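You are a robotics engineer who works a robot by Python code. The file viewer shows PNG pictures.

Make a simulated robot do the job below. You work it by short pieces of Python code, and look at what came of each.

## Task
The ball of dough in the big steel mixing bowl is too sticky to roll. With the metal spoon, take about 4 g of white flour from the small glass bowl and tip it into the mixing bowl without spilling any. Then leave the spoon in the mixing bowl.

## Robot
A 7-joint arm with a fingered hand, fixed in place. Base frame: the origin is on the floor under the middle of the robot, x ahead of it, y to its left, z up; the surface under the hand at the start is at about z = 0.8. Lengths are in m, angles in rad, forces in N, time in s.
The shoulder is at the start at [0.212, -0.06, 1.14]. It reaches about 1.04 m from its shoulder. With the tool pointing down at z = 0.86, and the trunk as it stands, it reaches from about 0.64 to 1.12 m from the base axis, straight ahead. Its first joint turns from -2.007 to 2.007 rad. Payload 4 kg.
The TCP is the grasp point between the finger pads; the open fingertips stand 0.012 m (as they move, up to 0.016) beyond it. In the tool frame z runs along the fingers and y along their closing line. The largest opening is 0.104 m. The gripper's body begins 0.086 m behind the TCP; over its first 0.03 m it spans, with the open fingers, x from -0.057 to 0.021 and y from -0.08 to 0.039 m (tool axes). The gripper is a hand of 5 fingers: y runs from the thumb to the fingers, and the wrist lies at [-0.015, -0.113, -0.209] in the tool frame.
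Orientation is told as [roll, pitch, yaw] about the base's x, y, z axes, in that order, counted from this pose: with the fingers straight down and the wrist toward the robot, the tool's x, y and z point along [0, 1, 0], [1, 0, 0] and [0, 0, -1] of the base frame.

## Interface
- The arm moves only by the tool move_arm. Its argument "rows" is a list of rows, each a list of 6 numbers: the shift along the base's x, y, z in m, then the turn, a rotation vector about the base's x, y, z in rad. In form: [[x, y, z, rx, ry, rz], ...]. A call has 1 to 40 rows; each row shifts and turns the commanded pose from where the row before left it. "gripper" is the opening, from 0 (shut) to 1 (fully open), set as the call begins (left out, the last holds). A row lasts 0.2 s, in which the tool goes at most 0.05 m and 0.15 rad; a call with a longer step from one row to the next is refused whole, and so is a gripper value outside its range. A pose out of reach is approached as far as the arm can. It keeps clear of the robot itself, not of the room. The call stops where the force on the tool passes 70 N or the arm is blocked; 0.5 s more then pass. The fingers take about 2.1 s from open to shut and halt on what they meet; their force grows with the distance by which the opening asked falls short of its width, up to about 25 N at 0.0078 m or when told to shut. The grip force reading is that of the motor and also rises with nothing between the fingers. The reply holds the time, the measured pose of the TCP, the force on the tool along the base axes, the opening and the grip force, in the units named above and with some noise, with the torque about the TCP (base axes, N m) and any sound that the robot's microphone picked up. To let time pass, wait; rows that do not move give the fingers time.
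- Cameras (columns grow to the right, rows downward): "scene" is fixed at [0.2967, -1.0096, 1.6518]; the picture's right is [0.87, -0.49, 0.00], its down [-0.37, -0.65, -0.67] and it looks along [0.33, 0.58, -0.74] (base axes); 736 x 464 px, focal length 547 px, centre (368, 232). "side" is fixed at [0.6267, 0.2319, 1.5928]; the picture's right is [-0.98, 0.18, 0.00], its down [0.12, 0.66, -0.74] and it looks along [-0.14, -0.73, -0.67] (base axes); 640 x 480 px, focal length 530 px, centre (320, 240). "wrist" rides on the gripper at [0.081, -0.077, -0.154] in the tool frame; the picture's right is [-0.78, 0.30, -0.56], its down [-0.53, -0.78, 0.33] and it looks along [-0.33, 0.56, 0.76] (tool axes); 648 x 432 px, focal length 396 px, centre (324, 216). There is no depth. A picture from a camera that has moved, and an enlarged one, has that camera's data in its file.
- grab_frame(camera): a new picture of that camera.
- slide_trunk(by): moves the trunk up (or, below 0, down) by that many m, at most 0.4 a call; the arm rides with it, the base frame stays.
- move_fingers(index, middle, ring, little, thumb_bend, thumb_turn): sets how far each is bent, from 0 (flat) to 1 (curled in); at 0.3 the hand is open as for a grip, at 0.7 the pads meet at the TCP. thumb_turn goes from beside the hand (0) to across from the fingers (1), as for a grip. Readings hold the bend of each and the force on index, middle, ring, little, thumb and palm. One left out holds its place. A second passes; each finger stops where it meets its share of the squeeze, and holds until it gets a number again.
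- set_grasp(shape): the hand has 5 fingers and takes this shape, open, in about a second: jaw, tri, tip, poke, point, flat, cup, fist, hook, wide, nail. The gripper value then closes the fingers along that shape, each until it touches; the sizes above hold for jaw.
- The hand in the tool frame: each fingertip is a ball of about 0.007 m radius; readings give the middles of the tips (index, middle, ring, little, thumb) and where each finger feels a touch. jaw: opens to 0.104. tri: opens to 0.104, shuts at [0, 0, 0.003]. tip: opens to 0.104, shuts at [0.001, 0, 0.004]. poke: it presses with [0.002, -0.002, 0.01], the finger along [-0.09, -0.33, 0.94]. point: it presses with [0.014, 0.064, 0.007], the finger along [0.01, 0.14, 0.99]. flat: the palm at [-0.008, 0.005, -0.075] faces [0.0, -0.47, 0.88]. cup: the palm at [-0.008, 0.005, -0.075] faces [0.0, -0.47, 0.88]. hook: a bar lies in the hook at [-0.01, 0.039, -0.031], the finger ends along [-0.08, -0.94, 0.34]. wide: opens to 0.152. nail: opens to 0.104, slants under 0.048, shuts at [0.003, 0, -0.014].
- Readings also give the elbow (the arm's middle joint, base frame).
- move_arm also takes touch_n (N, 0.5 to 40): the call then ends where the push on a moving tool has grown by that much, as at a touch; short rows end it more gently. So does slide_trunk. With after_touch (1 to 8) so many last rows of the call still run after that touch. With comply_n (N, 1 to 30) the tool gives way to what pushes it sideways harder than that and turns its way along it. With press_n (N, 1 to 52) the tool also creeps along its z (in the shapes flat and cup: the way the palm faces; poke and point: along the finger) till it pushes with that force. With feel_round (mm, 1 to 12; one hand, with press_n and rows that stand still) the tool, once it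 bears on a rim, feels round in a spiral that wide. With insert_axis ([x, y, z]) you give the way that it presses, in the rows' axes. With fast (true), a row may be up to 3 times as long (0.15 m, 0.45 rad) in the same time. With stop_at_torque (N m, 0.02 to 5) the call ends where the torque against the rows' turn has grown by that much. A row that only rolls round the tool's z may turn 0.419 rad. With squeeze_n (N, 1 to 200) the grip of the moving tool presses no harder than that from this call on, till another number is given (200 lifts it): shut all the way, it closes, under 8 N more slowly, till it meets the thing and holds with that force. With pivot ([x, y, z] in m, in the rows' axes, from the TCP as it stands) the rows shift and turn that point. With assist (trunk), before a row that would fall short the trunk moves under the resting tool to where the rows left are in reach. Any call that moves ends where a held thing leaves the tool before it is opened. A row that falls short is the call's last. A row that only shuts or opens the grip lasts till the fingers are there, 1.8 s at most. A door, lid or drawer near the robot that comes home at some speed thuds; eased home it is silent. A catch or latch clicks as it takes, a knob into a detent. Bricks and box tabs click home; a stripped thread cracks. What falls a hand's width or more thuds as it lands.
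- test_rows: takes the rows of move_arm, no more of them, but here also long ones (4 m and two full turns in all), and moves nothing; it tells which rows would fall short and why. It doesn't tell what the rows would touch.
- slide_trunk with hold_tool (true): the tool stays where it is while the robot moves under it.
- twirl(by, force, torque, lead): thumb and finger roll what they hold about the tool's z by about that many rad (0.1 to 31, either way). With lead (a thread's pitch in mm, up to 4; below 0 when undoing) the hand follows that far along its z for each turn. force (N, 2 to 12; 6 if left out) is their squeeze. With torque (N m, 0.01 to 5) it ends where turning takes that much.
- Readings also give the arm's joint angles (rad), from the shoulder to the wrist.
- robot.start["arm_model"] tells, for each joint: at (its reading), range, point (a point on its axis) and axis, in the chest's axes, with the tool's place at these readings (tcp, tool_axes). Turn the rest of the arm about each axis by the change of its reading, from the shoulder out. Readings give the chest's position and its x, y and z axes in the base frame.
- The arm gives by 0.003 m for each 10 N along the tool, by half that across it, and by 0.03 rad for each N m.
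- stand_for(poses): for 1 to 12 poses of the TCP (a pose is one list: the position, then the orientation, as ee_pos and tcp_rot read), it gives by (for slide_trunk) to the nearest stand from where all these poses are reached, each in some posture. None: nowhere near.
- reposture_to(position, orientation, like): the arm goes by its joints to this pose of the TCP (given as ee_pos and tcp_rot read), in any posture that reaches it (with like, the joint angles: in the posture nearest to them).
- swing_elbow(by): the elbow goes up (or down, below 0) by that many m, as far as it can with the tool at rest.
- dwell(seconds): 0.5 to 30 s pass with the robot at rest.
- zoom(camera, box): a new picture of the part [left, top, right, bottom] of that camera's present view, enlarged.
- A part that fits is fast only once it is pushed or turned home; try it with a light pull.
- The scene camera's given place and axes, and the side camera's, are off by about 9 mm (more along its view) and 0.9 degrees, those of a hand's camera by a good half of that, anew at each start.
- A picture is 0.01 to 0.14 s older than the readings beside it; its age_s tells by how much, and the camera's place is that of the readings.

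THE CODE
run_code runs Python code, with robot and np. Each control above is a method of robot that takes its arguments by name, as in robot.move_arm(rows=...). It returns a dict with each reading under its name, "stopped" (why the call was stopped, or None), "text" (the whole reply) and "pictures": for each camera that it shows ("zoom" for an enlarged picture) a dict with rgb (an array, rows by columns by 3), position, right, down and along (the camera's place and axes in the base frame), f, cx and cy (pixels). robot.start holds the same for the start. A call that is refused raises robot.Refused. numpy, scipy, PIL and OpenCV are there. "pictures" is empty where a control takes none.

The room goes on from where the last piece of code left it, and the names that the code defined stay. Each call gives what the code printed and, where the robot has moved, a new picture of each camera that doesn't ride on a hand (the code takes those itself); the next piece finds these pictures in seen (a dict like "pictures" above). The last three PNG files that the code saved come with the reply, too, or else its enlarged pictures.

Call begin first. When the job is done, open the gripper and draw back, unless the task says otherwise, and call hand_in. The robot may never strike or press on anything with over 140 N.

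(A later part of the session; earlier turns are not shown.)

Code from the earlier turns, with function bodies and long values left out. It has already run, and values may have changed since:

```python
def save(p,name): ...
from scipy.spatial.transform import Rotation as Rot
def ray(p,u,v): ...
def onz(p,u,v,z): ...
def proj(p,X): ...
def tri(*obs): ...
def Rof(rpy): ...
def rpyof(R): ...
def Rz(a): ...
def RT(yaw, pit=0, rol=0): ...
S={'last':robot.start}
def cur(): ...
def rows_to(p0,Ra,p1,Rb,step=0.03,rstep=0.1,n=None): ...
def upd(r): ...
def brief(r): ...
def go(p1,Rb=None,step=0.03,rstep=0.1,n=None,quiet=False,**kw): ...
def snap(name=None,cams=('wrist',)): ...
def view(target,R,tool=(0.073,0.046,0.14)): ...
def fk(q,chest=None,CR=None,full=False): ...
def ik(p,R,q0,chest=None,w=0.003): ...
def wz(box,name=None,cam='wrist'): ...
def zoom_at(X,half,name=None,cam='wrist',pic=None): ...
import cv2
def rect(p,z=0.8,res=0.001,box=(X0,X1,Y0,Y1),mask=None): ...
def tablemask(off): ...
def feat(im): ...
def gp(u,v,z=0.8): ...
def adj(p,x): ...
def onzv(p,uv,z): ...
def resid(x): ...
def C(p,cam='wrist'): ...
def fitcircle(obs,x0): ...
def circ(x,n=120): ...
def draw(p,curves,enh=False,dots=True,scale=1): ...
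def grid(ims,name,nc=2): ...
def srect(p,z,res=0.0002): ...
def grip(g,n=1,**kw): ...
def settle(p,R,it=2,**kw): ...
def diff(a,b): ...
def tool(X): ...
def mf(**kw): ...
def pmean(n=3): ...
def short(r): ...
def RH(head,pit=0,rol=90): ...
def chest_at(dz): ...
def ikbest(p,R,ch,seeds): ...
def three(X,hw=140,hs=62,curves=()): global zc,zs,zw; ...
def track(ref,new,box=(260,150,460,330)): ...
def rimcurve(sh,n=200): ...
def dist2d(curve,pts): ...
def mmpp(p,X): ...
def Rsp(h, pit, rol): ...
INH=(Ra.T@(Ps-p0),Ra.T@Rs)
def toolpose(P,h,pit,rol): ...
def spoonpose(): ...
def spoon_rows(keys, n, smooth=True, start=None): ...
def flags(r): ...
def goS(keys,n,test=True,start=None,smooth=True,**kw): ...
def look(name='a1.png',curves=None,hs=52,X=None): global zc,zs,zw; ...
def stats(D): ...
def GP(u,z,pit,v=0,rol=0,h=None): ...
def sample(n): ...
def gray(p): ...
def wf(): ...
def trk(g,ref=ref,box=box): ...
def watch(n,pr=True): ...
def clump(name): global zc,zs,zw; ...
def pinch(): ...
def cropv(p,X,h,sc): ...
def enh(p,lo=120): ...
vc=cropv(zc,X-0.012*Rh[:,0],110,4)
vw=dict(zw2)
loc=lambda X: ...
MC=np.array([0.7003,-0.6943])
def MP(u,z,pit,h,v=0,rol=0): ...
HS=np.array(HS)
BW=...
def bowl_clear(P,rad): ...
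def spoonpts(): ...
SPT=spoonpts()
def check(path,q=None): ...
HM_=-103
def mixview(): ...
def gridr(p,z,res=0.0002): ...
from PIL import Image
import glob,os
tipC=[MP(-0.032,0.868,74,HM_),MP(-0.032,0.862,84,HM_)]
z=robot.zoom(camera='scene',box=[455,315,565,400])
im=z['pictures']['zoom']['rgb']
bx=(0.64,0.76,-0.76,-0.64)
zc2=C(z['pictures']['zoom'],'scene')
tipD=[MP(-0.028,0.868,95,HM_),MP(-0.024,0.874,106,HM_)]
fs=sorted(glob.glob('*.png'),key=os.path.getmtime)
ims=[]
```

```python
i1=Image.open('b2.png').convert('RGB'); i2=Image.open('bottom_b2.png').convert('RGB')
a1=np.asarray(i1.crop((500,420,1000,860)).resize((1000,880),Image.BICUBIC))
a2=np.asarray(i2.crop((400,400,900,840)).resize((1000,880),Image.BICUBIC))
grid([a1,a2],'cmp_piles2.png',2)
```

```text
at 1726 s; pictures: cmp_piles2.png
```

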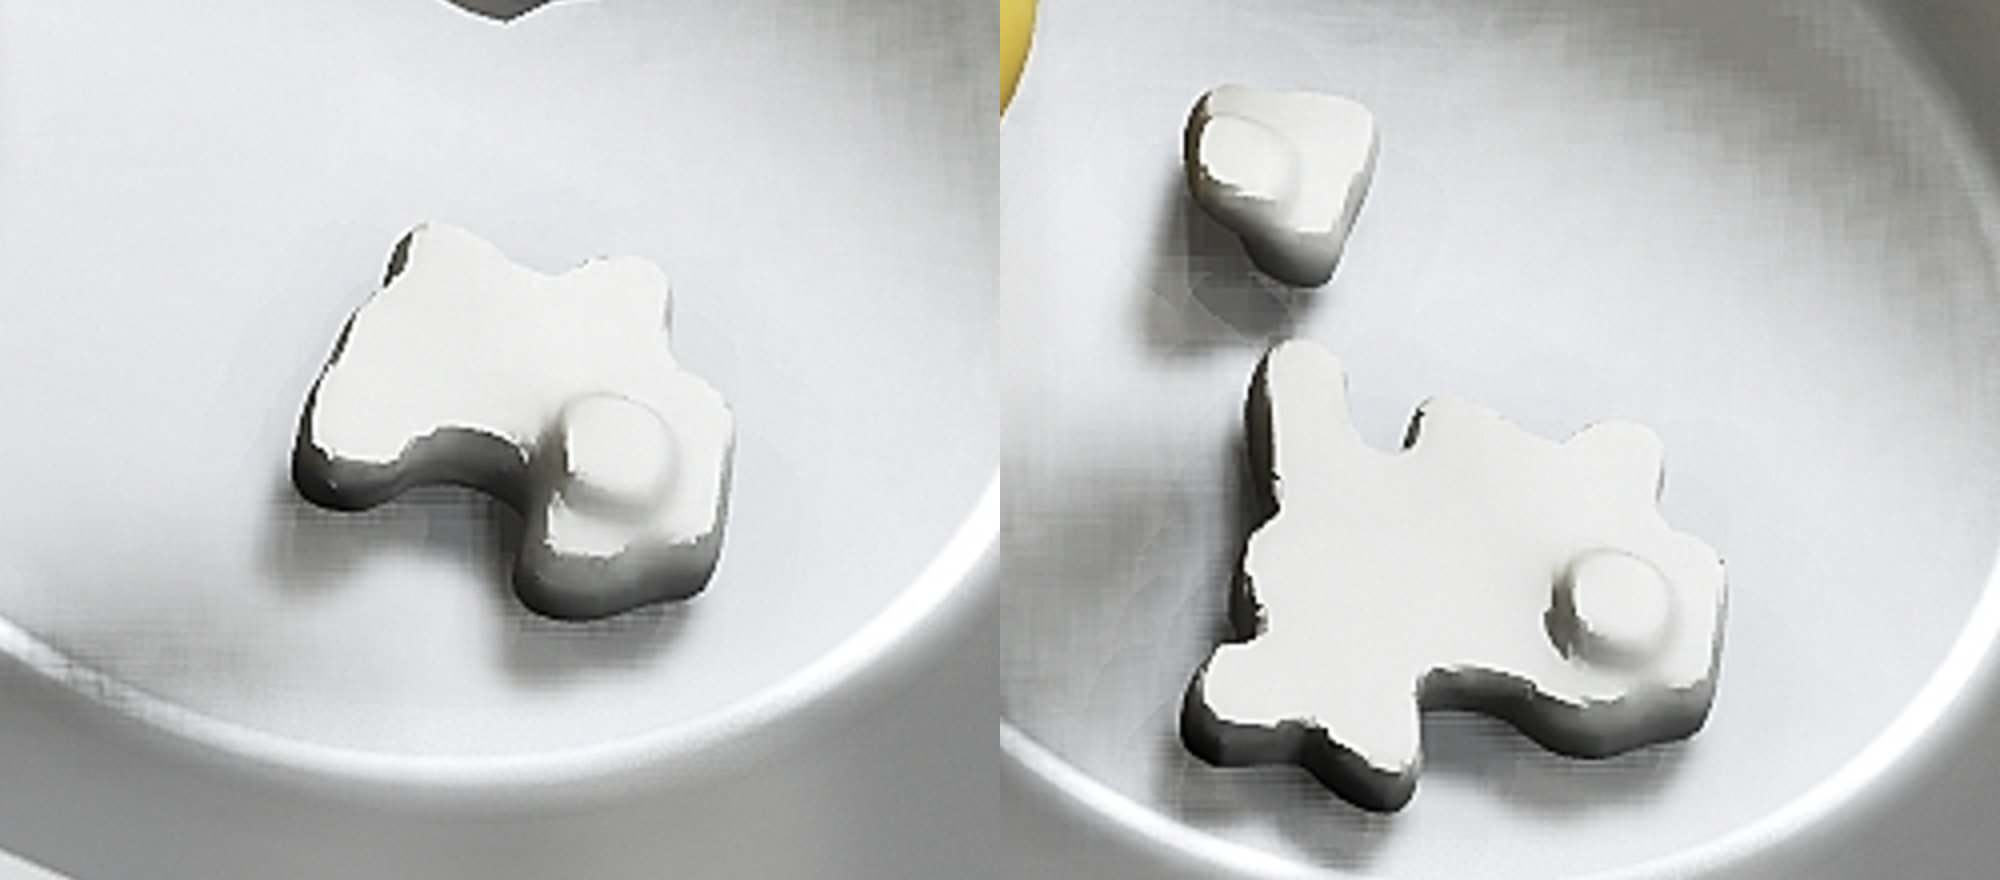

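```python
r=goS([MP(-0.027,0.862,96,HM_,v=0.022)],10,start=S['cmd'])
robot.dwell(seconds=2)
def bot(name,box=[455,315,565,400]):
    z=robot.zoom(camera='scene',box=box)['pictures']['zoom']
    im=z['rgb'];Image.fromarray(im).resize((im.shape[1]*2,im.shape[0]*2),Image.BICUBIC).save(name);return z
z=bot('bottom_b3.png')
```

```text
t 1727.9 spoon [ 0.7279 -0.674   0.8616] [ 74.7  84.2 177.8] F [6.8, 6.2, 0.1, 0.0, 12.7, 0.1] q [1.234, 1.648, 0.34, 0.468, 1.126, 1.548, 2.532] chest 1.2402 []
at 1730 s; pictures: scene, side, bottom_b3.png
```

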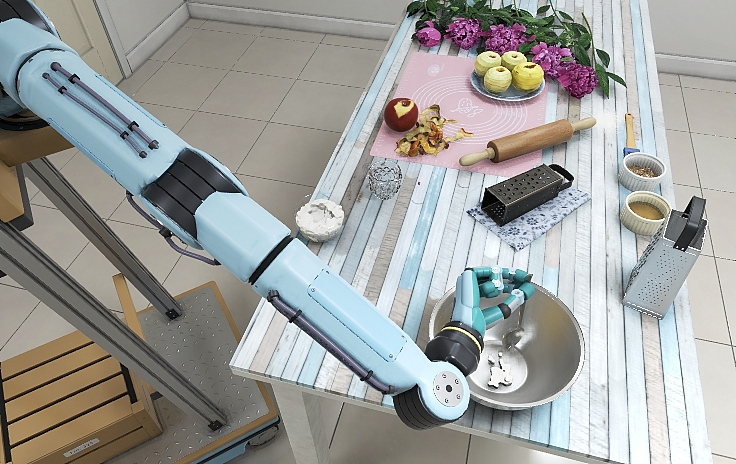

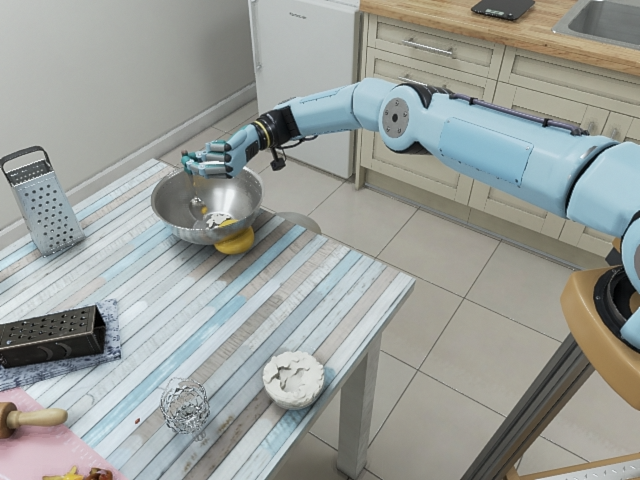

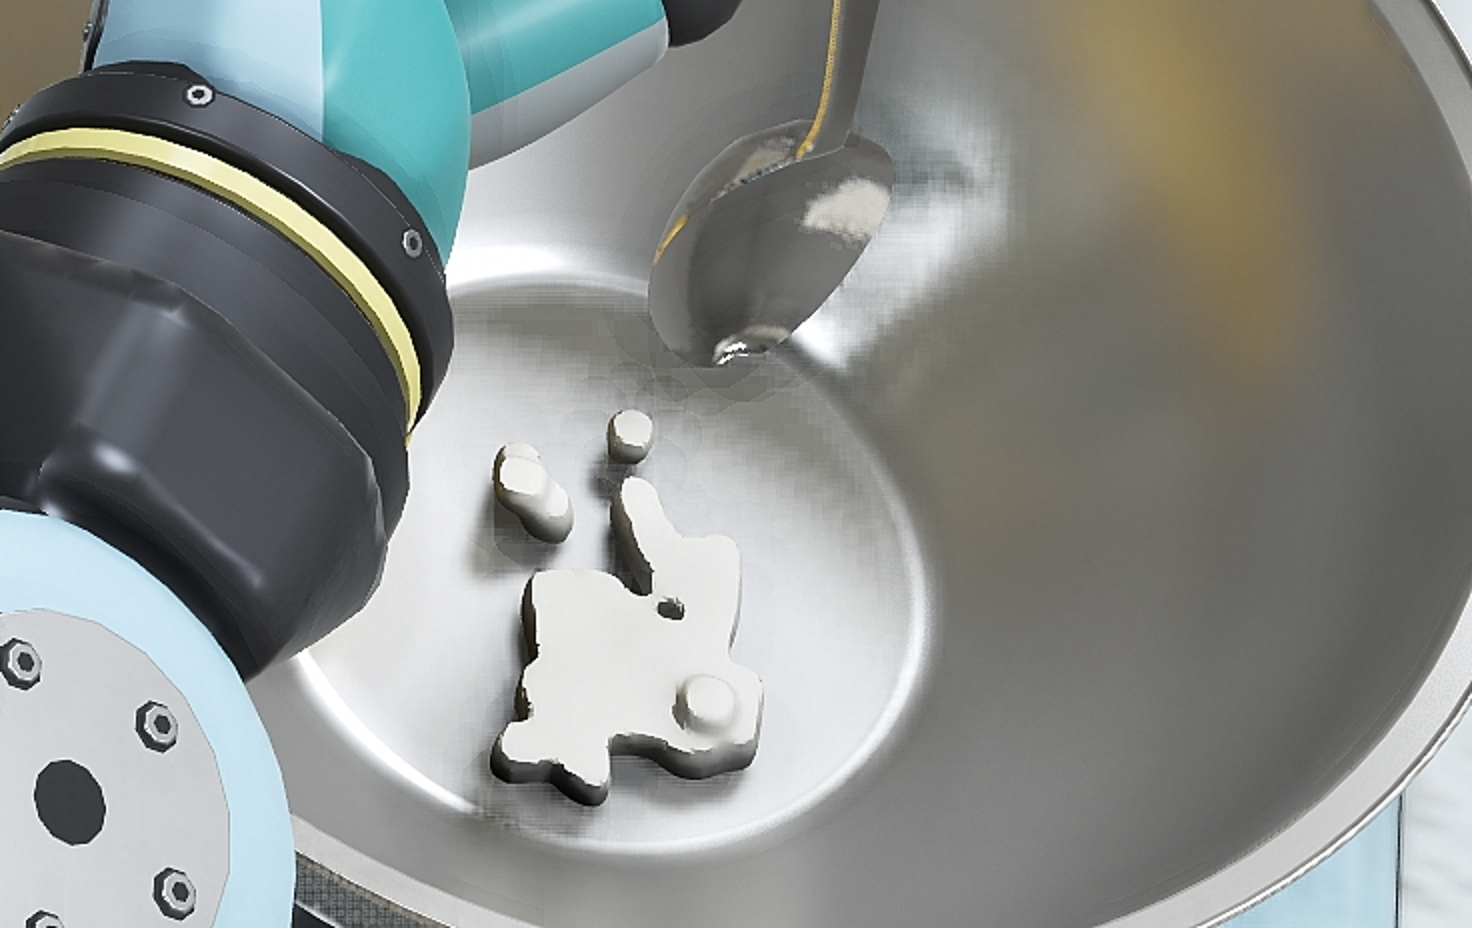

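```python
ZB3=C(z,'scene')
r=goS([MP(-0.032,0.870,75,HM_),MP(-0.025,0.88,55,HM_),MP(-0.012,0.895,35,HM_)],22,start=S['cmd'])
r=goS([MP(-0.015,0.945,7,-85),MP(-0.018,0.968,0,-65)],22)
vp=MP(0.01,0.975,10,-65,v=-0.03,rol=-28)
check([vp])
r=goS([vp],14)
robot.dwell(seconds=1)
pw=robot.grab_frame(camera='wrist')['pictures']['wrist']
X=np.array([0.695,-0.708,0.806])
print(proj(C(pw),X))
zw3=zoom_at(X,62,None,'wrist',C(pw))
im=zw3['rgb'];Image.fromarray(im).resize((im.shape[1]*2,im.shape[0]*2),Image.BICUBIC).save('pile_w1.png')
zs3=bot('pile_s1.png',[470,345,530,395])
```

```text
t 1734.7 spoon [ 0.7029 -0.6809  0.8939] [-102.8   35.4   -0.2] F [8.5, 5.3, 0.0, 0.0, 13.2, 0.0] q [1.26, 1.127, 0.386, 1.564, 1.258, 0.531, 1.253] chest 1.2401 []
t 1739.6 spoon [ 0.6935 -0.6786  0.9689] [-64.9  -0.1   0.2] F [8.4, 5.1, 0.1, 0.0, 12.8, 0.1] q [1.403, 1.121, 0.372, 1.583, 0.953, 0.637, 0.517] chest 1.2402 []
[  0.677  -0.716   0.975 -65.     10.    -28.   ] q [ 0.94  1.   -0.22  1.37  0.68  0.92  1.07] err 0.0 hand-bowl 0.077 3 hand z 0.976 spoon-bowl 0.091
t 1742.6 spoon [ 0.6771 -0.716   0.9764] [-64.9   9.7 -27.6] F [8.1, 5.1, 0.1, 0.1, 12.7, 0.0] q [1.014, 0.983, -0.099, 1.382, 0.571, 0.873, 1.126] chest 1.2401 []
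[173.9829  68.0274]
at 1744 s; pictures: scene, side, pile_w1.png, pile_s1.png
```

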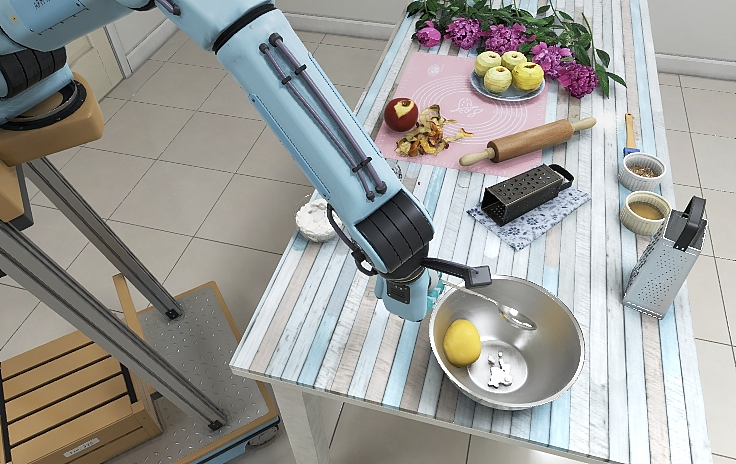

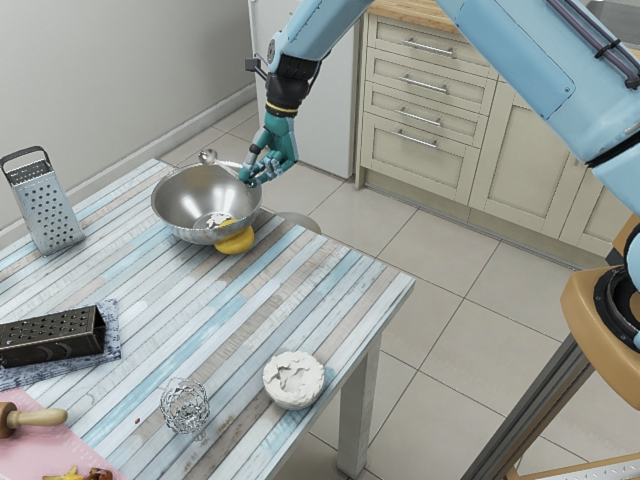

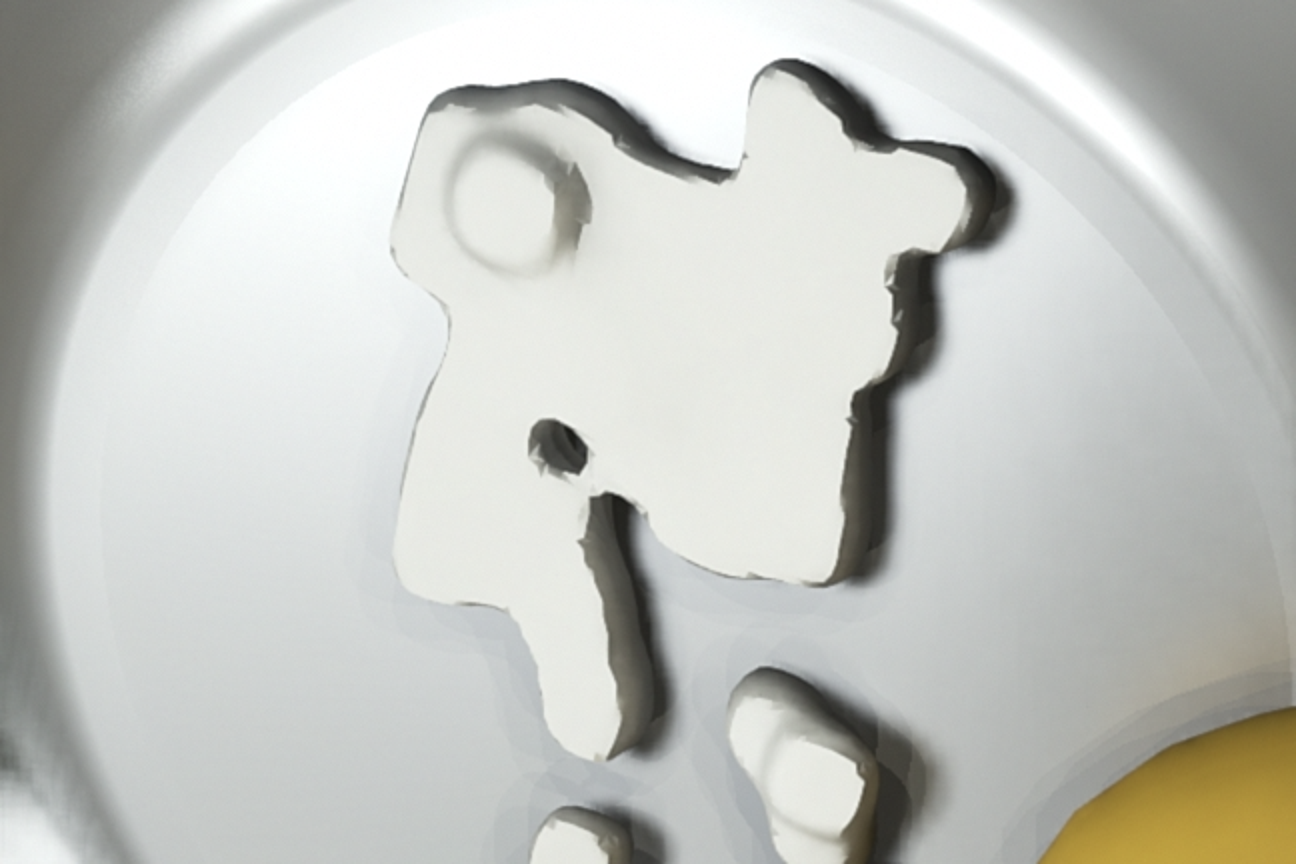

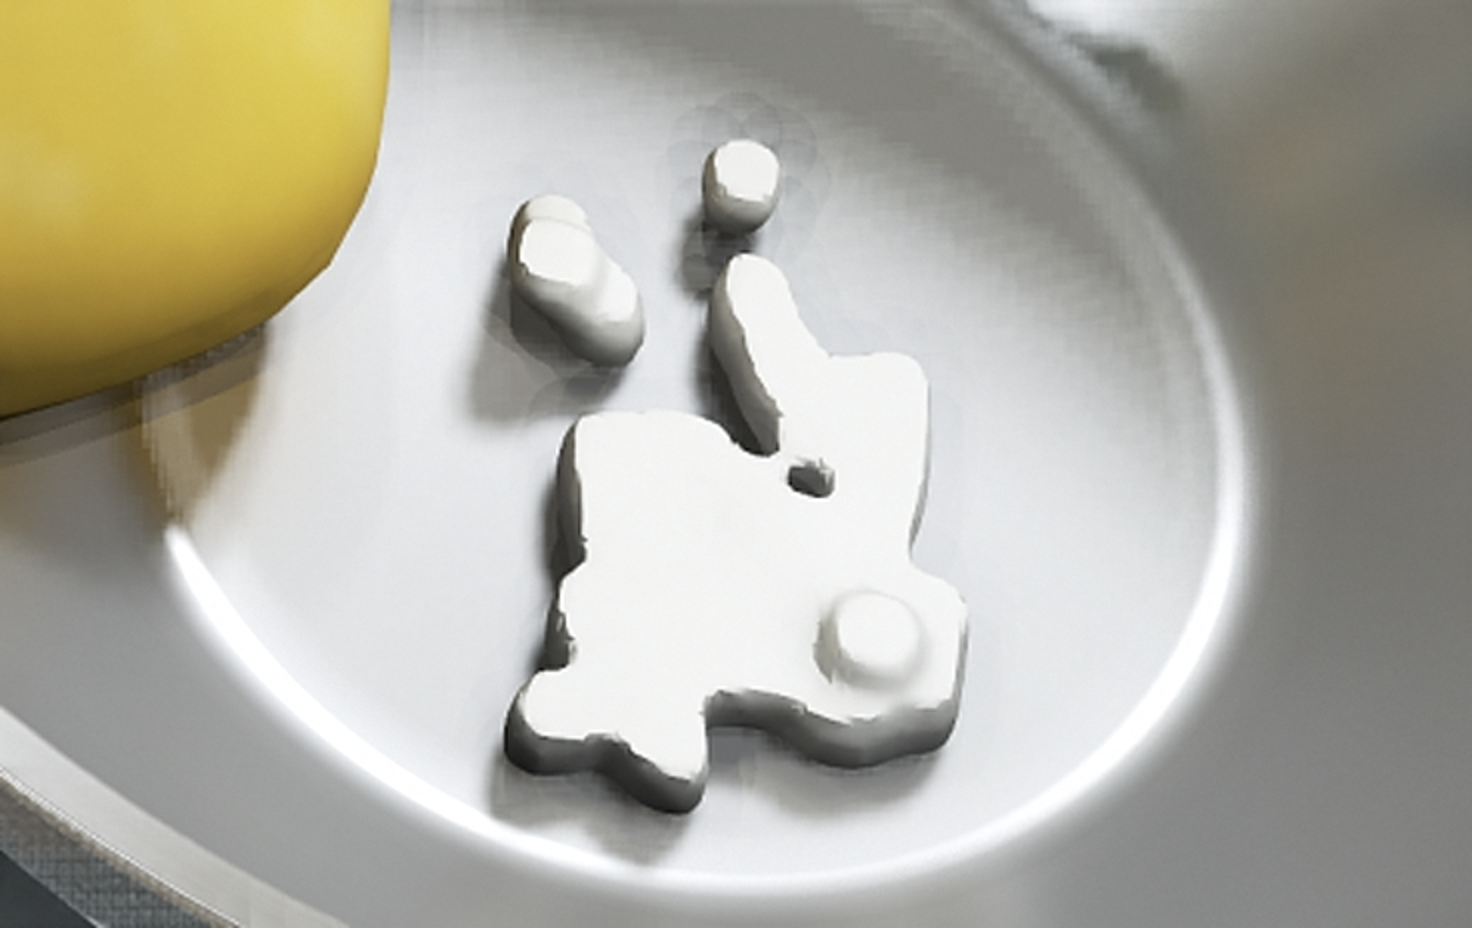

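```python
zw4=zoom_at(np.array([0.698,-0.703,0.806]),80,None,'wrist',C(pw))
cw=C(zw4); cs=C(zs3,'scene')
bx=(0.655,0.735,-0.748,-0.668)
ims=[rect(p,0.808,0.0001,bx)[0].astype(np.uint8) for p in (cw,cs)]
for im in ims:
    for i in range(0,800,100):
        im[i,::6]=(255,0,0); im[::6,i]=(255,0,0)
grid(ims,'pile_rect1.png',2)
```

```text
at 1744 s; pictures: pile_rect1.png
```

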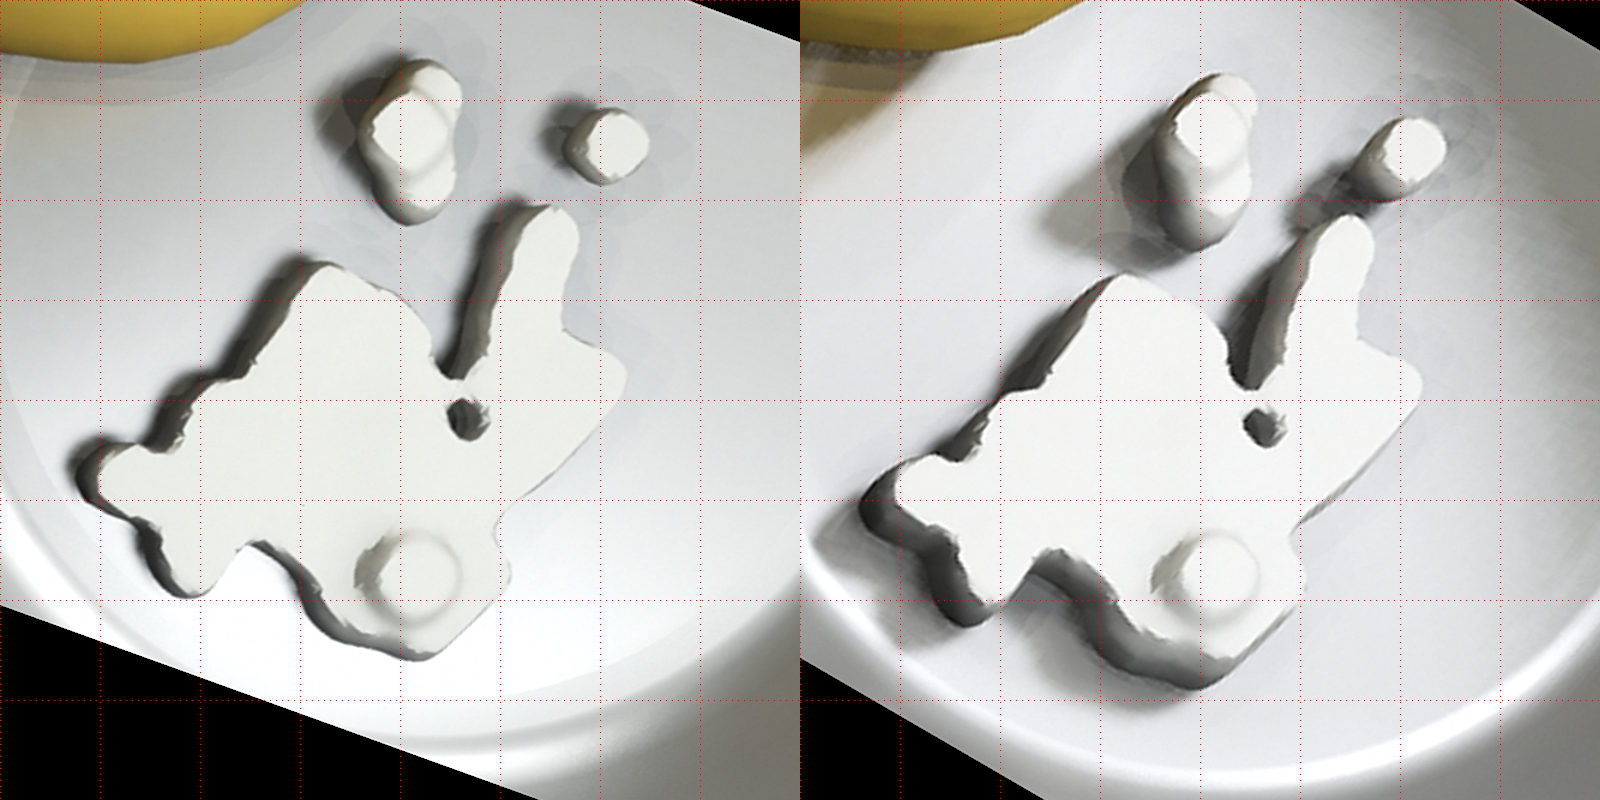

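```python
poly=np.array([(325,265),(380,290),(410,310),(432,350),(450,382),(490,355),(495,300),(515,240),(540,208),(570,215),(580,245),(562,300),(565,332),(610,352),(628,378),(600,425),(540,480),(495,520),(510,570),(500,595),(440,650),(400,645),(340,610),(300,560),(255,540),(225,565),(200,595),(175,580),(160,530),(105,500),(100,470),(130,445),(180,450),(195,405),(245,375),(260,340)],np.float32)
A=cv2.contourArea(poly)/100-14+105+36
print('area mm2',A,'vol ml',(A*6.5+2*36*5)/1000,'g at .5/.55',(A*6.5+2*36*5)/1000*np.array([.5,.55]))
print(HS.round(3)); print(SPT.round(3)); print(INH)
print(S['last']['text'])
```

```text
area mm2 1259.56 vol ml 8.547139999999999 g at .5/.55 [4.2736 4.7009]
[[ 0.009  0.006  0.004  0.008]
 [-0.009  0.006  0.004  0.008]
 [ 0.    -0.007  0.003  0.009]
 [ 0.009  0.014 -0.007  0.009]
 [-0.009  0.014 -0.007  0.009]
 [ 0.012  0.022 -0.032  0.01 ]
 [-0.009  0.024 -0.034  0.01 ]
 [ 0.014  0.025 -0.055  0.011]
 [ 0.014  0.025 -0.075  0.013]
 [-0.008  0.028 -0.075  0.013]
 [-0.028  0.026 -0.072  0.013]
 [-0.046  0.02  -0.068  0.013]
 [-0.028  0.012 -0.03   0.011]
 [-0.044  0.012 -0.035  0.011]
 [-0.027 -0.01  -0.038  0.01 ]
 [-0.041 -0.008 -0.044  0.01 ]
 [ 0.    -0.017 -0.014  0.011]
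 [ 0.    -0.033 -0.04   0.013]
 [ 0.    -0.045 -0.065  0.018]
 [ 0.    -0.055 -0.095  0.025]
 [ 0.     0.005 -0.1    0.024]
 [-0.035  0.005 -0.1    0.024]
 [-0.015 -0.03  -0.115  0.04 ]
 [-0.015 -0.07  -0.155  0.045]
 [-0.015 -0.113 -0.209  0.06 ]
 [ 0.083 -0.085 -0.165  0.028]
 [ 0.04  -0.08  -0.165  0.012]]
[[-0.16  -0.    -0.01 ]
 [-0.15  -0.    -0.01 ]
 [-0.14  -0.    -0.009]
 [-0.13  -0.    -0.008]
 [-0.12  -0.    -0.007]
 [-0.11  -0.    -0.006]
 [-0.1   -0.    -0.004]
 [-0.09  -0.    -0.002]
 [-0.08  -0.    -0.001]
 [-0.07  -0.     0.001]
 [-0.06  -0.     0.003]
 [-0.05  -0.     0.004]
 [-0.04  -0.     0.005]
 [ 0.029  0.     0.002]
 [ 0.027  0.007  0.002]
 [ 0.02   0.014  0.001]
 [ 0.009  0.018  0.   ]
 [-0.003  0.02   0.   ]
 [-0.015  0.018  0.001]
 [-0.024  0.012  0.002]
 [-0.029  0.005  0.002]
 [-0.029 -0.005  0.002]
 [-0.024 -0.012  0.002]
 [-0.015 -0.018  0.001]
 [-0.003 -0.02   0.   ]
 [ 0.009 -0.018  0.   ]
 [ 0.02  -0.014  0.001]
 [ 0.027 -0.007  0.002]
 [ 0.029 -0.     0.002]
 [ 0.     0.    -0.012]
 [-0.015  0.    -0.01 ]
 [ 0.015  0.    -0.008]]
(array([0.1275, 0.0191, 0.0025]), array([[ 0.9781,  0.0178,  0.2076],
       [ 0.2083, -0.1043, -0.9725],
       [ 0.0044,  0.9944, -0.1057]]))
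time: 1742.6
ee_pos: [0.6175, -0.6028, 0.9927]
tcp_rot: [0.014, 0.991, -2.58]
contact_force: [-0.2, -0.5, 0.4]
wrist_torque: [0.04, -0.01, 0.03]
grip_width: 0.0
grasp_force: 14.0
shape: tri
bend: [0.7, 0.7, 1.0, 1.0, 0.7, 1.0]
finger forces: [8.1, 5.1, 0.1, 0.1, 12.7, 0.0]
fingertips: [[0.0079, 0.0067, 0.0037], [-0.0099, 0.0047, 0.0033], [-0.0261, -0.0052, -0.0654], [-0.0373, -0.0059, -0.0701], [-0.0007, -0.0063, 0.0029]]
touch: [[0.0083, 0.001, 0.0045], [-0.0093, -0.0006, 0.0042], -, -, [-0.0002, -0.0014, 0.0039]]
joint angles: [1.014, 0.983, -0.099, 1.382, 0.571, 0.873, 1.126]
elbow: [0.3892, -0.3789, 1.4399]
joints allow a turn about the tool's z of: [1.222, -1.396]
trunk travel left (down, up): [-0.779, 0.131]
chest position: [0.1957, -0.0011, 1.2401]
chest axes: [[1.0, 0.0, -0.0007], [0.0, 1.0, 0.0013], [0.0007, -0.0013, 1.0]]
at 1744 s; pictures: none, as the robot has not moved
```

```python
print(np.round(BW,4))
from scipy.optimize import brentq
xs=np.arange(-0.16,-0.039,0.001)
HN=np.c_[xs,0*xs,np.interp(xs,SPT[:13,0],SPT[:13,2])]
BP=SPT[13:]
def wallz(r): 
    o=np.argsort(BW[:,0]); return np.interp(r,BW[o,0],BW[o,1])
TIP=np.array([0.029,0,0.002])
def rest(tipxy,h,rol,gap=0.0):
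    def pose(pit):
        R=Rsp(h,pit,rol);P=np.r_[tipxy,0.8]-R@TIP
        B=P+BP@R.T;P[2]+=np.max(wallz(np.linalg.norm(B[:,:2]-MC,axis=1))-B[:,2])+0.001
        return P,R
    def f(pit):
        P,R=pose(pit);H=P+HN@R.T;r=np.linalg.norm(H[:,:2]-MC,axis=1)
        if r.max()<0.1165: return 0.05
        i=np.argmin(abs(r-0.1165));return (H[i,2]-0.899)*np.cos(np.radians(pit))-0.002-gap
    ps=np.arange(25,60,0.25);fs=np.array([f(p) for p in ps]);pit=ps[np.argmax(fs>0)]
    P,R=pose(pit);H=P+HN@R.T;r=np.linalg.norm(H[:,:2]-MC,axis=1);i=np.argmin(abs(r-0.1165))
    return [P[0],P[1],P[2],h,pit,rol],xs[i]+0.16
q0=np.array([1.26,1.127,0.386,1.564,1.258,0.531,1.253])
for tipxy,h in [((0.722,-0.672),-135),((0.727,-0.680),-120),((0.730,-0.690),-110),((0.715,-0.665),-115),((0.712,-0.668),-135),((0.725,-0.685),-145),((0.725,-0.69),-160)]:
  for rol in (10,0,-15,-30):
    k,over=rest(np.array(tipxy),h,rol)
    p,R=toolpose(k[:3],*k[3:]);q,e=ik(p,R,q0);Hc=p+HS[:,:3]@R.T;c=bowl_clear(Hc,HS[:,3])
    print(tipxy,h,rol,'pit',k[4],'overhang',round(over,3),'hand clr',c.min().round(4),int(c.argmin()),'ik',round(e,3),q.round(2))
```

```text
[[0.     0.8015]
 [0.05   0.8015]
 [0.066  0.809 ]
 [0.082  0.824 ]
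 [0.096  0.845 ]
 [0.107  0.87  ]
 [0.113  0.893 ]
 [0.121  0.899 ]]
(0.722, -0.672) -135 10 pit 52.5 overhang 0.057 hand clr 0.0084 0 ik 0.0 [0.87 1.23 0.11 1.54 2.62 0.75 0.9 ]
(0.722, -0.672) -135 0 pit 52.5 overhang 0.057 hand clr 0.0081 3 ik 0.0 [0.97 1.22 0.19 1.5  2.26 0.6  1.1 ]
(0.722, -0.672) -135 -15 pit 52.5 overhang 0.057 hand clr 0.0068 5 ik 0.0 [1.05 1.22 0.25 1.36 1.48 0.54 1.73]
(0.722, -0.672) -135 -30 pit 51.75 overhang 0.058 hand clr 0.006 5 ik 0.0 [ 0.88  1.26 -0.09  1.14  1.23  0.92  2.13]
(0.727, -0.68) -120 10 pit 51.0 overhang 0.055 hand clr 0.0053 3 ik 0.0 [1.11 1.27 0.32 1.52 2.12 0.66 0.92]
(0.727, -0.68) -120 0 pit 51.25 overhang 0.055 hand clr 0.004 3 ik 0.0 [1.14 1.26 0.33 1.44 1.68 0.58 1.3 ]
(0.727, -0.68) -120 -15 pit 51.0 overhang 0.055 hand clr -0.0006 7 ik 0.0 [0.99 1.24 0.07 1.27 1.28 0.82 1.8 ]
(0.727, -0.68) -120 -30 pit 50.25 overhang 0.055 hand clr 0.0012 5 ik 0.0 [ 0.9   1.31 -0.11  1.    1.05  1.11  2.09]
(0.73, -0.69) -110 10 pit 48.75 overhang 0.048 hand clr -0.0015 3 ik 0.0 [1.17 1.3  0.33 1.46 1.76 0.67 1.08]
(0.73, -0.69) -110 0 pit 48.5 overhang 0.048 hand clr -0.0029 3 ik 0.0 [1.1  1.26 0.22 1.37 1.46 0.72 1.42]
(0.73, -0.69) -110 -15 pit 48.25 overhang 0.048 hand clr -0.0096 5 ik 0.0 [0.98 1.27 0.01 1.18 1.15 0.95 1.79]
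(0.73, -0.69) -110 -30 pit 47.75 overhang 0.048 hand clr -0.0046 3 ik 0.0 [ 0.92  1.36 -0.09  0.89  0.91  1.22  2.05]
(0.715, -0.665) -115 10 pit 53.0 overhang 0.058 hand clr 0.0096 0 ik 0.0 [1.16 1.25 0.32 1.57 1.95 0.71 1.01]
(0.715, -0.665) -115 0 pit 53.0 overhang 0.059 hand clr 0.0091 3 ik 0.0 [1.14 1.23 0.26 1.49 1.6  0.7  1.35]
(0.715, -0.665) -115 -15 pit 53.0 overhang 0.058 hand clr 0.0074 5 ik 0.0 [1.02 1.23 0.06 1.3  1.24 0.91 1.77]
(0.715, -0.665) -115 -30 pit 52.25 overhang 0.059 hand clr 0.0067 5 ik 0.0 [ 0.95  1.3  -0.06  1.05  0.98  1.17  2.03]
(0.712, -0.668) -135 10 pit 51.25 overhang 0.055 hand clr 0.0056 0 ik 0.0 [0.86 1.22 0.09 1.57 2.64 0.77 0.88]
(0.712, -0.668) -135 0 pit 51.25 overhang 0.055 hand clr 0.0057 0 ik 0.0 [0.94 1.2  0.15 1.53 2.3  0.63 1.08]
(0.712, -0.668) -135 -15 pit 51.25 overhang 0.055 hand clr 0.0057 3 ik 0.0 [1.06 1.21 0.26 1.41 1.51 0.51 1.67]
(0.712, -0.668) -135 -30 pit 50.75 overhang 0.056 hand clr 0.0057 3 ik 0.0 [ 0.88  1.24 -0.09  1.19  1.24  0.89  2.1 ]
(0.725, -0.685) -145 10 pit 50.75 overhang 0.054 hand clr 0.0048 0 ik 0.018 [ 0.5   1.31 -0.38  1.43  2.86  0.74  1.3 ]
(0.725, -0.685) -145 0 pit 50.75 overhang 0.054 hand clr 0.0043 3 ik 0.0 [ 0.72  1.24 -0.11  1.42  2.54  0.62  1.24]
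(0.725, -0.685) -145 -15 pit 50.75 overhang 0.054 hand clr 0.0016 5 ik 0.0 [1.1  1.27 0.42 1.32 1.59 0.29 1.65]
(0.725, -0.685) -145 -30 pit 50.25 overhang 0.054 hand clr 0.0017 5 ik 0.0 [ 0.84  1.27 -0.11  1.12  1.31  0.79  2.24]
(0.725, -0.69) -160 10 pit 50.75 overhang 0.053 hand clr 0.0041 0 ik 0.0 [ 1.3   1.95  1.52  1.26  0.11 -0.85  2.15]
(0.725, -0.69) -160 0 pit 50.75 overhang 0.053 hand clr 0.0036 3 ik 0.0 [ 0.33  1.42 -0.7   1.29  2.79  0.56  1.83]
(0.725, -0.69) -160 -15 pit 50.5 overhang 0.053 hand clr 0.0016 5 ik 0.0 [ 1.33  1.58  1.1   1.25  0.97 -0.34  1.86]
(0.725, -0.69) -160 -30 pit 49.75 overhang 0.054 hand clr 0.0013 5 ik 0.0 [ 0.8   1.27 -0.1   1.1   1.41  0.58  2.38]
at 1744 s; pictures: none, as the robot has not moved
```

```python
KR,over=rest(np.array((0.733,-0.692)),-115,8,gap=0.011)
K0,over0=rest(np.array((0.733,-0.692)),-115,8,gap=0.0)
print(np.round(KR,4),over,np.round(K0,4),over0)
KH=list(KR);KH[2]+=0.025
pathP=[MP(-0.015,0.955,8,-80,v=0.0,rol=-8),[0.725,-0.675,0.915,-103,30,0],KH]
check(pathP+[KR,K0])
r=goS(pathP,36)
robot.dwell(seconds=1)
def spv(name):
    P,e=spoonpose();R=Rsp(*e);pts=P+SPT@R.T
    out=[]
    for cam,box in [('wrist',[0,0,560,373]),('scene',[440,240,620,400]),('side',[140,135,285,250])]:
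        z=C(wz(box,cam=cam),cam);im=np.ascontiguousarray(np.asarray(z['rgb']).astype(np.uint8))
        for u,v in proj(z,pts): cv2.circle(im,(int(u),int(v)),1,(255,0,0),-1)
        out.append(im)
    out.append(pinch())
    grid(out,name,2)
spv('place1.png')
```

```text
[   0.7411   -0.6754    0.8249 -115.       54.5       8.    ] 0.03600000000000003 [   0.7419   -0.6736    0.8231 -115.       49.25      8.    ] 0.050000000000000044
[  0.698  -0.68    0.955 -80.      8.     -8.   ] q [ 1.01  0.99 -0.04  1.66  1.35  0.67  0.69] err 0.0 hand-bowl 0.046 5 hand z 0.94 spoon-bowl 0.066
[   0.725   -0.675    0.915 -103.      30.       0.   ] q [1.   1.05 0.09 1.59 1.6  0.65 1.08] err 0.0 hand-bowl 0.042 7 hand z 0.939 spoon-bowl 0.061
[   0.741   -0.675    0.85  -115.      54.5      8.   ] q [1.12 1.22 0.26 1.45 1.78 0.73 1.28] err 0.0 hand-bowl 0.012 7 hand z 0.908 spoon-bowl 0.026
[   0.741   -0.675    0.825 -115.      54.5      8.   ] q [1.13 1.28 0.28 1.42 1.77 0.72 1.26] err 0.0 hand-bowl -0.007 5 hand z 0.883 spoon-bowl 0.001
[   0.742   -0.674    0.823 -115.      49.25     8.   ] q [1.12 1.28 0.3  1.45 1.86 0.65 1.09] err 0.0 hand-bowl -0.001 3 hand z 0.873 spoon-bowl 0.001
t 1751.4 spoon [ 0.7422 -0.6778  0.851 ] [-114.9   54.6    7.8] F [8.1, 5.5, 0.0, 0.0, 13.2, 0.0] q [1.295, 1.293, 0.541, 1.454, 1.593, 0.522, 1.255] chest 1.2401 []
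at 1752 s; pictures: scene, side, place1.png
```

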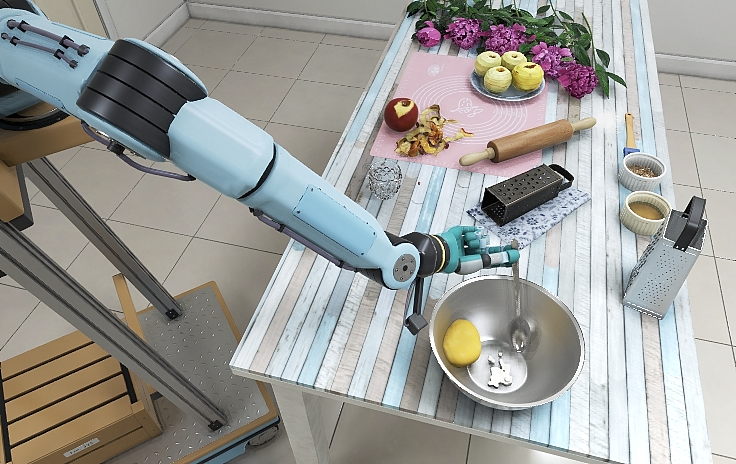

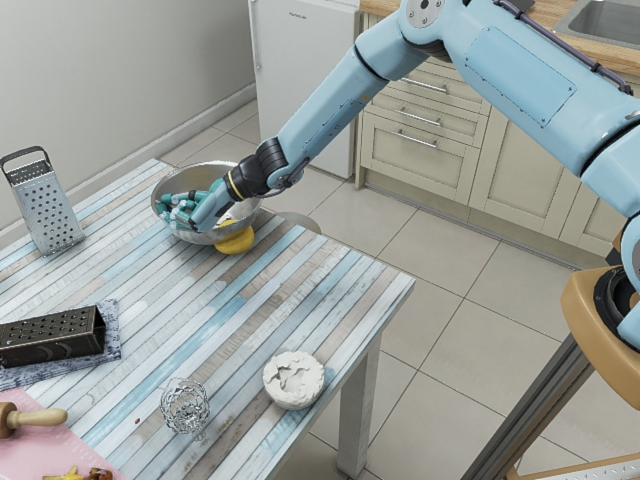

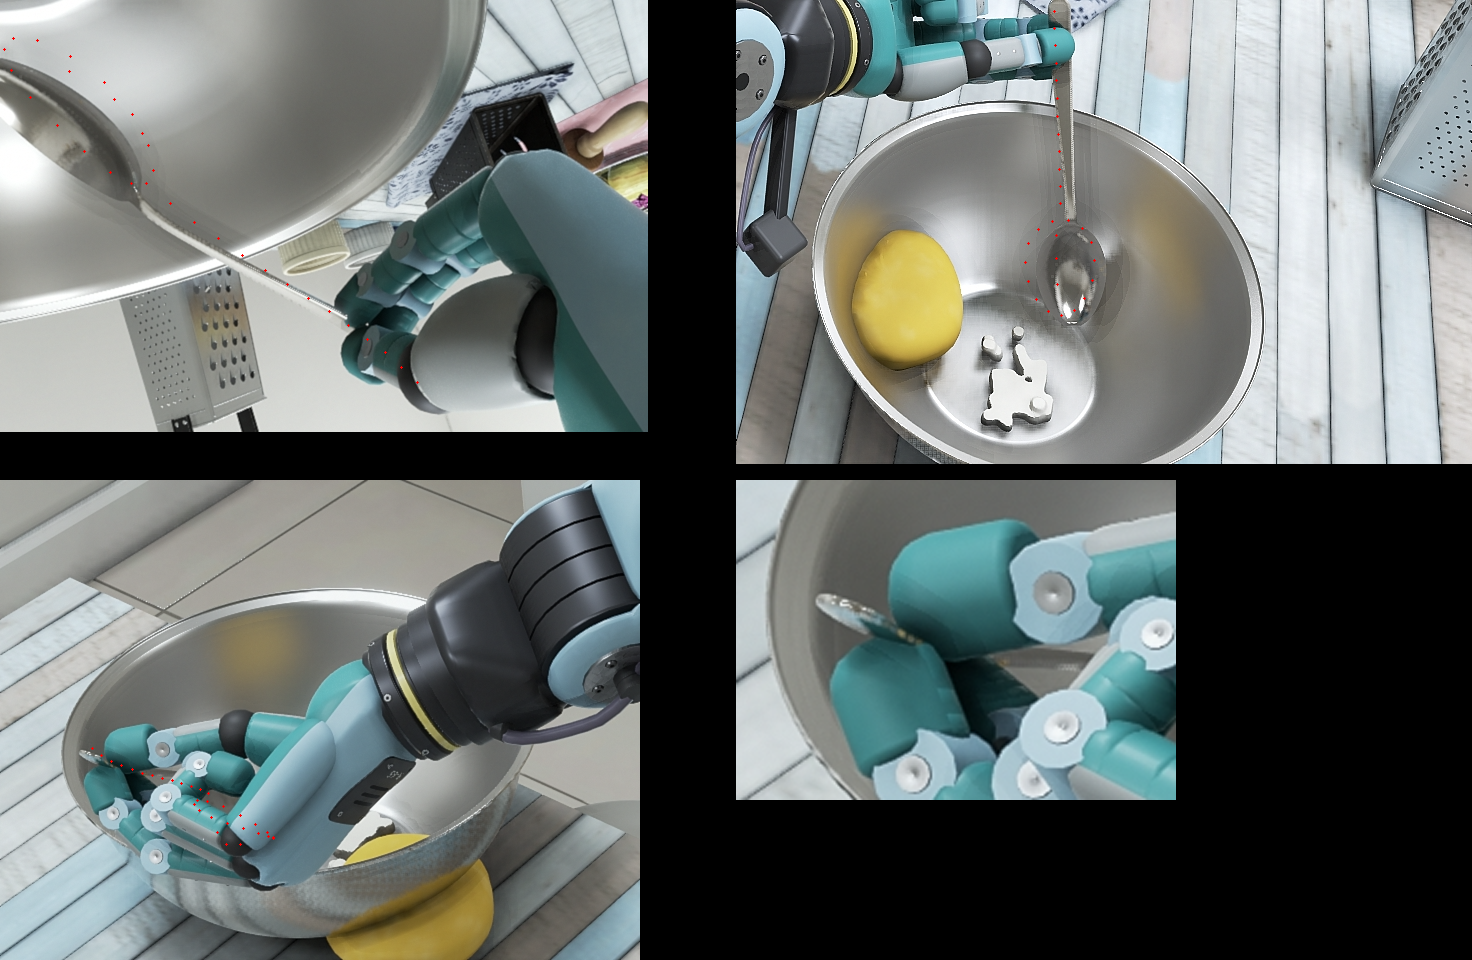

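```python
cw_=C(wz([0,0,560,373],cam='wrist'),'wrist');cs_=C(wz([440,240,620,400],cam='scene'),'scene')
from scipy.optimize import least_squares
p0,R0=cur();INH_old=(INH[0].copy(),INH[1].copy())
piv=np.array([-0.129,-0.003,-0.008])
def inh(x):
    dR=Rot.from_rotvec([0,x[0],x[1]]).as_matrix()
    return INH_old[0]+INH_old[1]@(piv-dR@piv+[x[2],x[3],0]),INH_old[1]@dR
def W(x,pt):
    t,Rr=inh(x);return p0+R0@(t+Rr@np.array(pt))
def res(x):
    return np.r_[proj(cw_,W(x,[-0.031,0,0.003]))-[140,203],2*(proj(cs_,W(x,[-0.031,0,0.003]))-[336,222]),2*(proj(cs_,W(x,[0.030,0,0.002]))-[339,324]),2*(proj(cs_,W(x,[-0.10,0,-0.004]))[0]-329),x[2]*1000,x[3]*1000]
s=least_squares(res,np.zeros(4));print(s.x,res(s.x).round(1))
INH=inh(s.x);print(spoonpose())
out=[]
for tx in np.arange(0.712,0.745,0.004):
  for ty in np.arange(-0.70,-0.660,0.004):
    if np.hypot(tx-0.7165,ty+0.6825)<0.013 or np.hypot(tx-0.717,ty+0.705)<0.013 or (tx<0.72 and ty<-0.68) or np.hypot(tx-MC[0],ty-MC[1])>0.04: continue
    for h in (-115,-125,-135,-145):
      k,over=rest(np.array((tx,ty)),h,0,gap=0.002)
      for rol in (0,10):
        k[5]=rol
        p,R=toolpose(k[:3],*k[3:]);c=bowl_clear(p+HS[:,:3]@R.T,HS[:,3])
        out.append([tx,ty,h,rol,k[4],over,c.min(),c.argmin()])
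out=np.array(out);o=out[out[:,6]>0.004];o=o[np.argsort(o[:,5])]
print(np.round(o[:25],4))
```

```text
[-0.074   0.0171  0.0006  0.0032] [-3.6 -1.1 -1.  -1.8  0.5 -1.6 -0.8  0.6  3.2]
(array([ 0.8756, -0.6096,  1.0328]), array([ -8.1626, -36.8107, -21.1009]))
[[   0.712    -0.668  -145.        0.       52.        0.051     0.0059    0.    ]
 [   0.712    -0.668  -145.       10.       52.        0.051     0.0057    0.    ]
 [   0.732    -0.688  -125.       10.       52.        0.051     0.0043    3.    ]
 [   0.728    -0.692  -145.       10.       51.75      0.051     0.0047    3.    ]
 [   0.732    -0.696  -145.        0.       52.25      0.052     0.0043    3.    ]
 [   0.732    -0.696  -145.       10.       52.25      0.052     0.0054    3.    ]
 [   0.712    -0.668  -135.        0.       52.5       0.052     0.0071    0.    ]
 [   0.712    -0.668  -135.       10.       52.5       0.052     0.0069    0.    ]
 [   0.732    -0.692  -135.       10.       52.        0.052     0.0048    3.    ]
 [   0.736    -0.696  -135.       10.       52.5       0.052     0.0049    3.    ]
 [   0.716    -0.668  -145.       10.       53.        0.053     0.0078    0.    ]
 [   0.712    -0.664  -145.        0.       52.75      0.053     0.0078    0.    ]
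 [   0.712    -0.668  -125.       10.       52.75      0.053     0.0076    0.    ]
 [   0.712    -0.668  -125.        0.       52.75      0.053     0.0077    0.    ]
 [   0.712    -0.668  -115.       10.       53.        0.053     0.008     0.    ]
 [   0.712    -0.664  -145.       10.       52.75      0.053     0.0076    0.    ]
 [   0.732    -0.692  -145.        0.       52.75      0.053     0.0059    3.    ]
 [   0.732    -0.688  -135.        0.       52.75      0.053     0.0056    3.    ]
 [   0.732    -0.692  -145.       10.       52.75      0.053     0.0069    3.    ]
 [   0.732    -0.688  -135.       10.       52.75      0.053     0.0066    3.    ]
 [   0.732    -0.68   -115.       10.       52.75      0.053     0.0064    3.    ]
 [   0.732    -0.684  -125.        0.       52.75      0.053     0.0055    3.    ]
 [   0.732    -0.684  -125.       10.       52.75      0.053     0.0065    3.    ]
 [   0.732    -0.68   -115.        0.       52.75      0.053     0.0051    5.    ]
 [   0.716    -0.668  -145.        0.       53.        0.053     0.008     0.    ]]
at 1752 s; pictures: 4452_zoom.png, 4453_zoom.png
```

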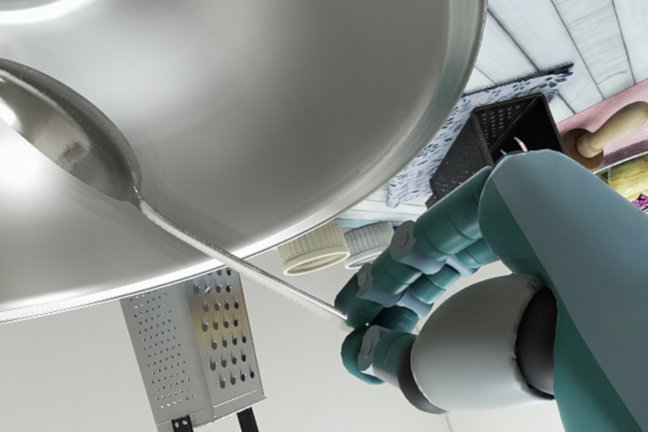

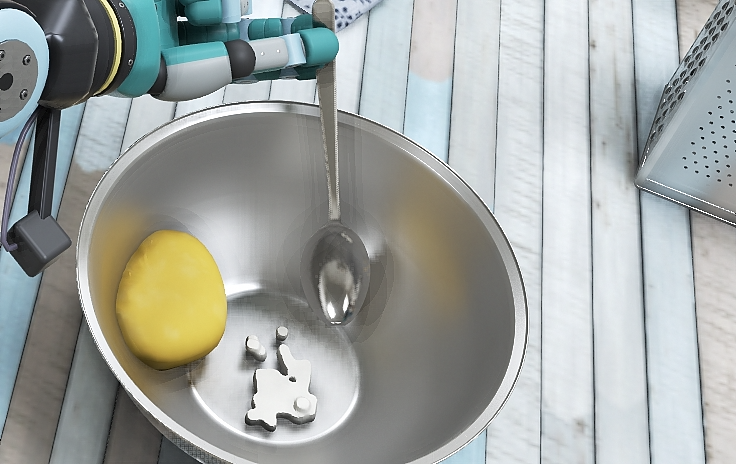

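```python
Rfit=R0.copy(); pfit=p0.copy()
R0=np.array([[0,1,0],[1,0,0],[0,0,-1.]]).T
print(cur(), Rfit, np.abs(cur()[1]-Rfit).max())
print(spoonpose())
print(S['last']['ee_pos'],S['last']['tcp_rot'],rpyof(cur()[1]))
qn=np.array(S['last']['joint angles'])
for tipxy,h,rol in [((0.730,-0.684),-125,10),((0.726,-0.680),-125,10),((0.728,-0.682),-130,5)]:
    k,over=rest(np.array(tipxy),h,rol,gap=0.002);print(over);check([k])
```

```text
(array([ 0.7749, -0.6035,  0.9513]), array([[-0.3198,  0.311 ,  0.895 ],
       [-0.6637,  0.6006, -0.4459],
       [-0.6762, -0.7366,  0.0143]])) [[-0.3198  0.311   0.895 ]
 [-0.6637  0.6006 -0.4459]
 [-0.6762 -0.7366  0.0143]] 0.0
(array([ 0.7425, -0.6868,  0.8573]), array([-114.2867,   50.225 ,    8.319 ]))
[0.7749, -0.6035, 0.9513] [-1.592, 0.828, 1.093] [-1.592  0.828  1.093]
0.052000000000000046
[   0.741   -0.668    0.824 -125.      52.5     10.   ] q [1.12 1.29 0.36 1.5  2.2  0.66 0.96] err 0.0 hand-bowl 0.006 3 hand z 0.879 spoon-bowl 0.001
0.052000000000000046
[   0.737   -0.664    0.824 -125.      52.5     10.   ] q [1.12 1.28 0.35 1.52 2.21 0.68 0.95] err 0.0 hand-bowl 0.006 3 hand z 0.879 spoon-bowl 0.001
0.05300000000000005
[   0.74    -0.667    0.824 -130.      52.5      5.   ] q [1.08 1.26 0.32 1.49 2.2  0.62 1.05] err 0.0 hand-bowl 0.006 3 hand z 0.883 spoon-bowl 0.001
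at 1752 s; pictures: none, as the robot has not moved
```

```python
KR,over=rest(np.array((0.729,-0.683)),-125,8,gap=0.002)
KH=list(KR);KH[2]+=0.011
KM=list(KR);KM[2]+=0.028
check([KM,KH,KR])
r=goS([KM,KH],16,touch_n=3)
robot.dwell(seconds=1)
def spv(name):
    P,e=spoonpose();R=Rsp(*e);pts=P+SPT@R.T
    out=[]
    for cam,box in [('wrist',[0,0,560,373]),('scene',[450,245,620,395]),('side',[135,165,245,250])]:
        z=C(wz(box,cam=cam),cam);im=np.ascontiguousarray(np.asarray(z['rgb']).astype(np.uint8))
        for u,v in proj(z,pts): cv2.circle(im,(int(u),int(v)),1,(255,0,0),-1)
        out.append(im)
    out.append(np.asarray(wz([495,255,565,305],cam='scene')['rgb']))
    grid(out,name,2)
spv('place2.png')
```

```text
[   0.74    -0.667    0.852 -125.      52.5      8.   ] q [1.11 1.22 0.34 1.53 2.13 0.64 1.06] err 0.0 hand-bowl 0.023 7 hand z 0.908 spoon-bowl 0.028
[   0.74    -0.667    0.835 -125.      52.5      8.   ] q [1.1  1.25 0.32 1.51 2.13 0.66 1.06] err 0.0 hand-bowl 0.011 5 hand z 0.891 spoon-bowl 0.012
[   0.74    -0.667    0.824 -125.      52.5      8.   ] q [1.1  1.27 0.32 1.49 2.13 0.66 1.05] err 0.0 hand-bowl 0.006 3 hand z 0.88 spoon-bowl 0.001
t 1755.8 spoon [ 0.741  -0.6656  0.8347] [-124.9   52.6    7.7] F [7.5, 6.1, 0.0, 0.0, 13.2, 0.0] q [1.262, 1.319, 0.565, 1.517, 2.098, 0.499, 0.881] chest 1.2401 []
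at 1757 s; pictures: scene, side, place2.png
```

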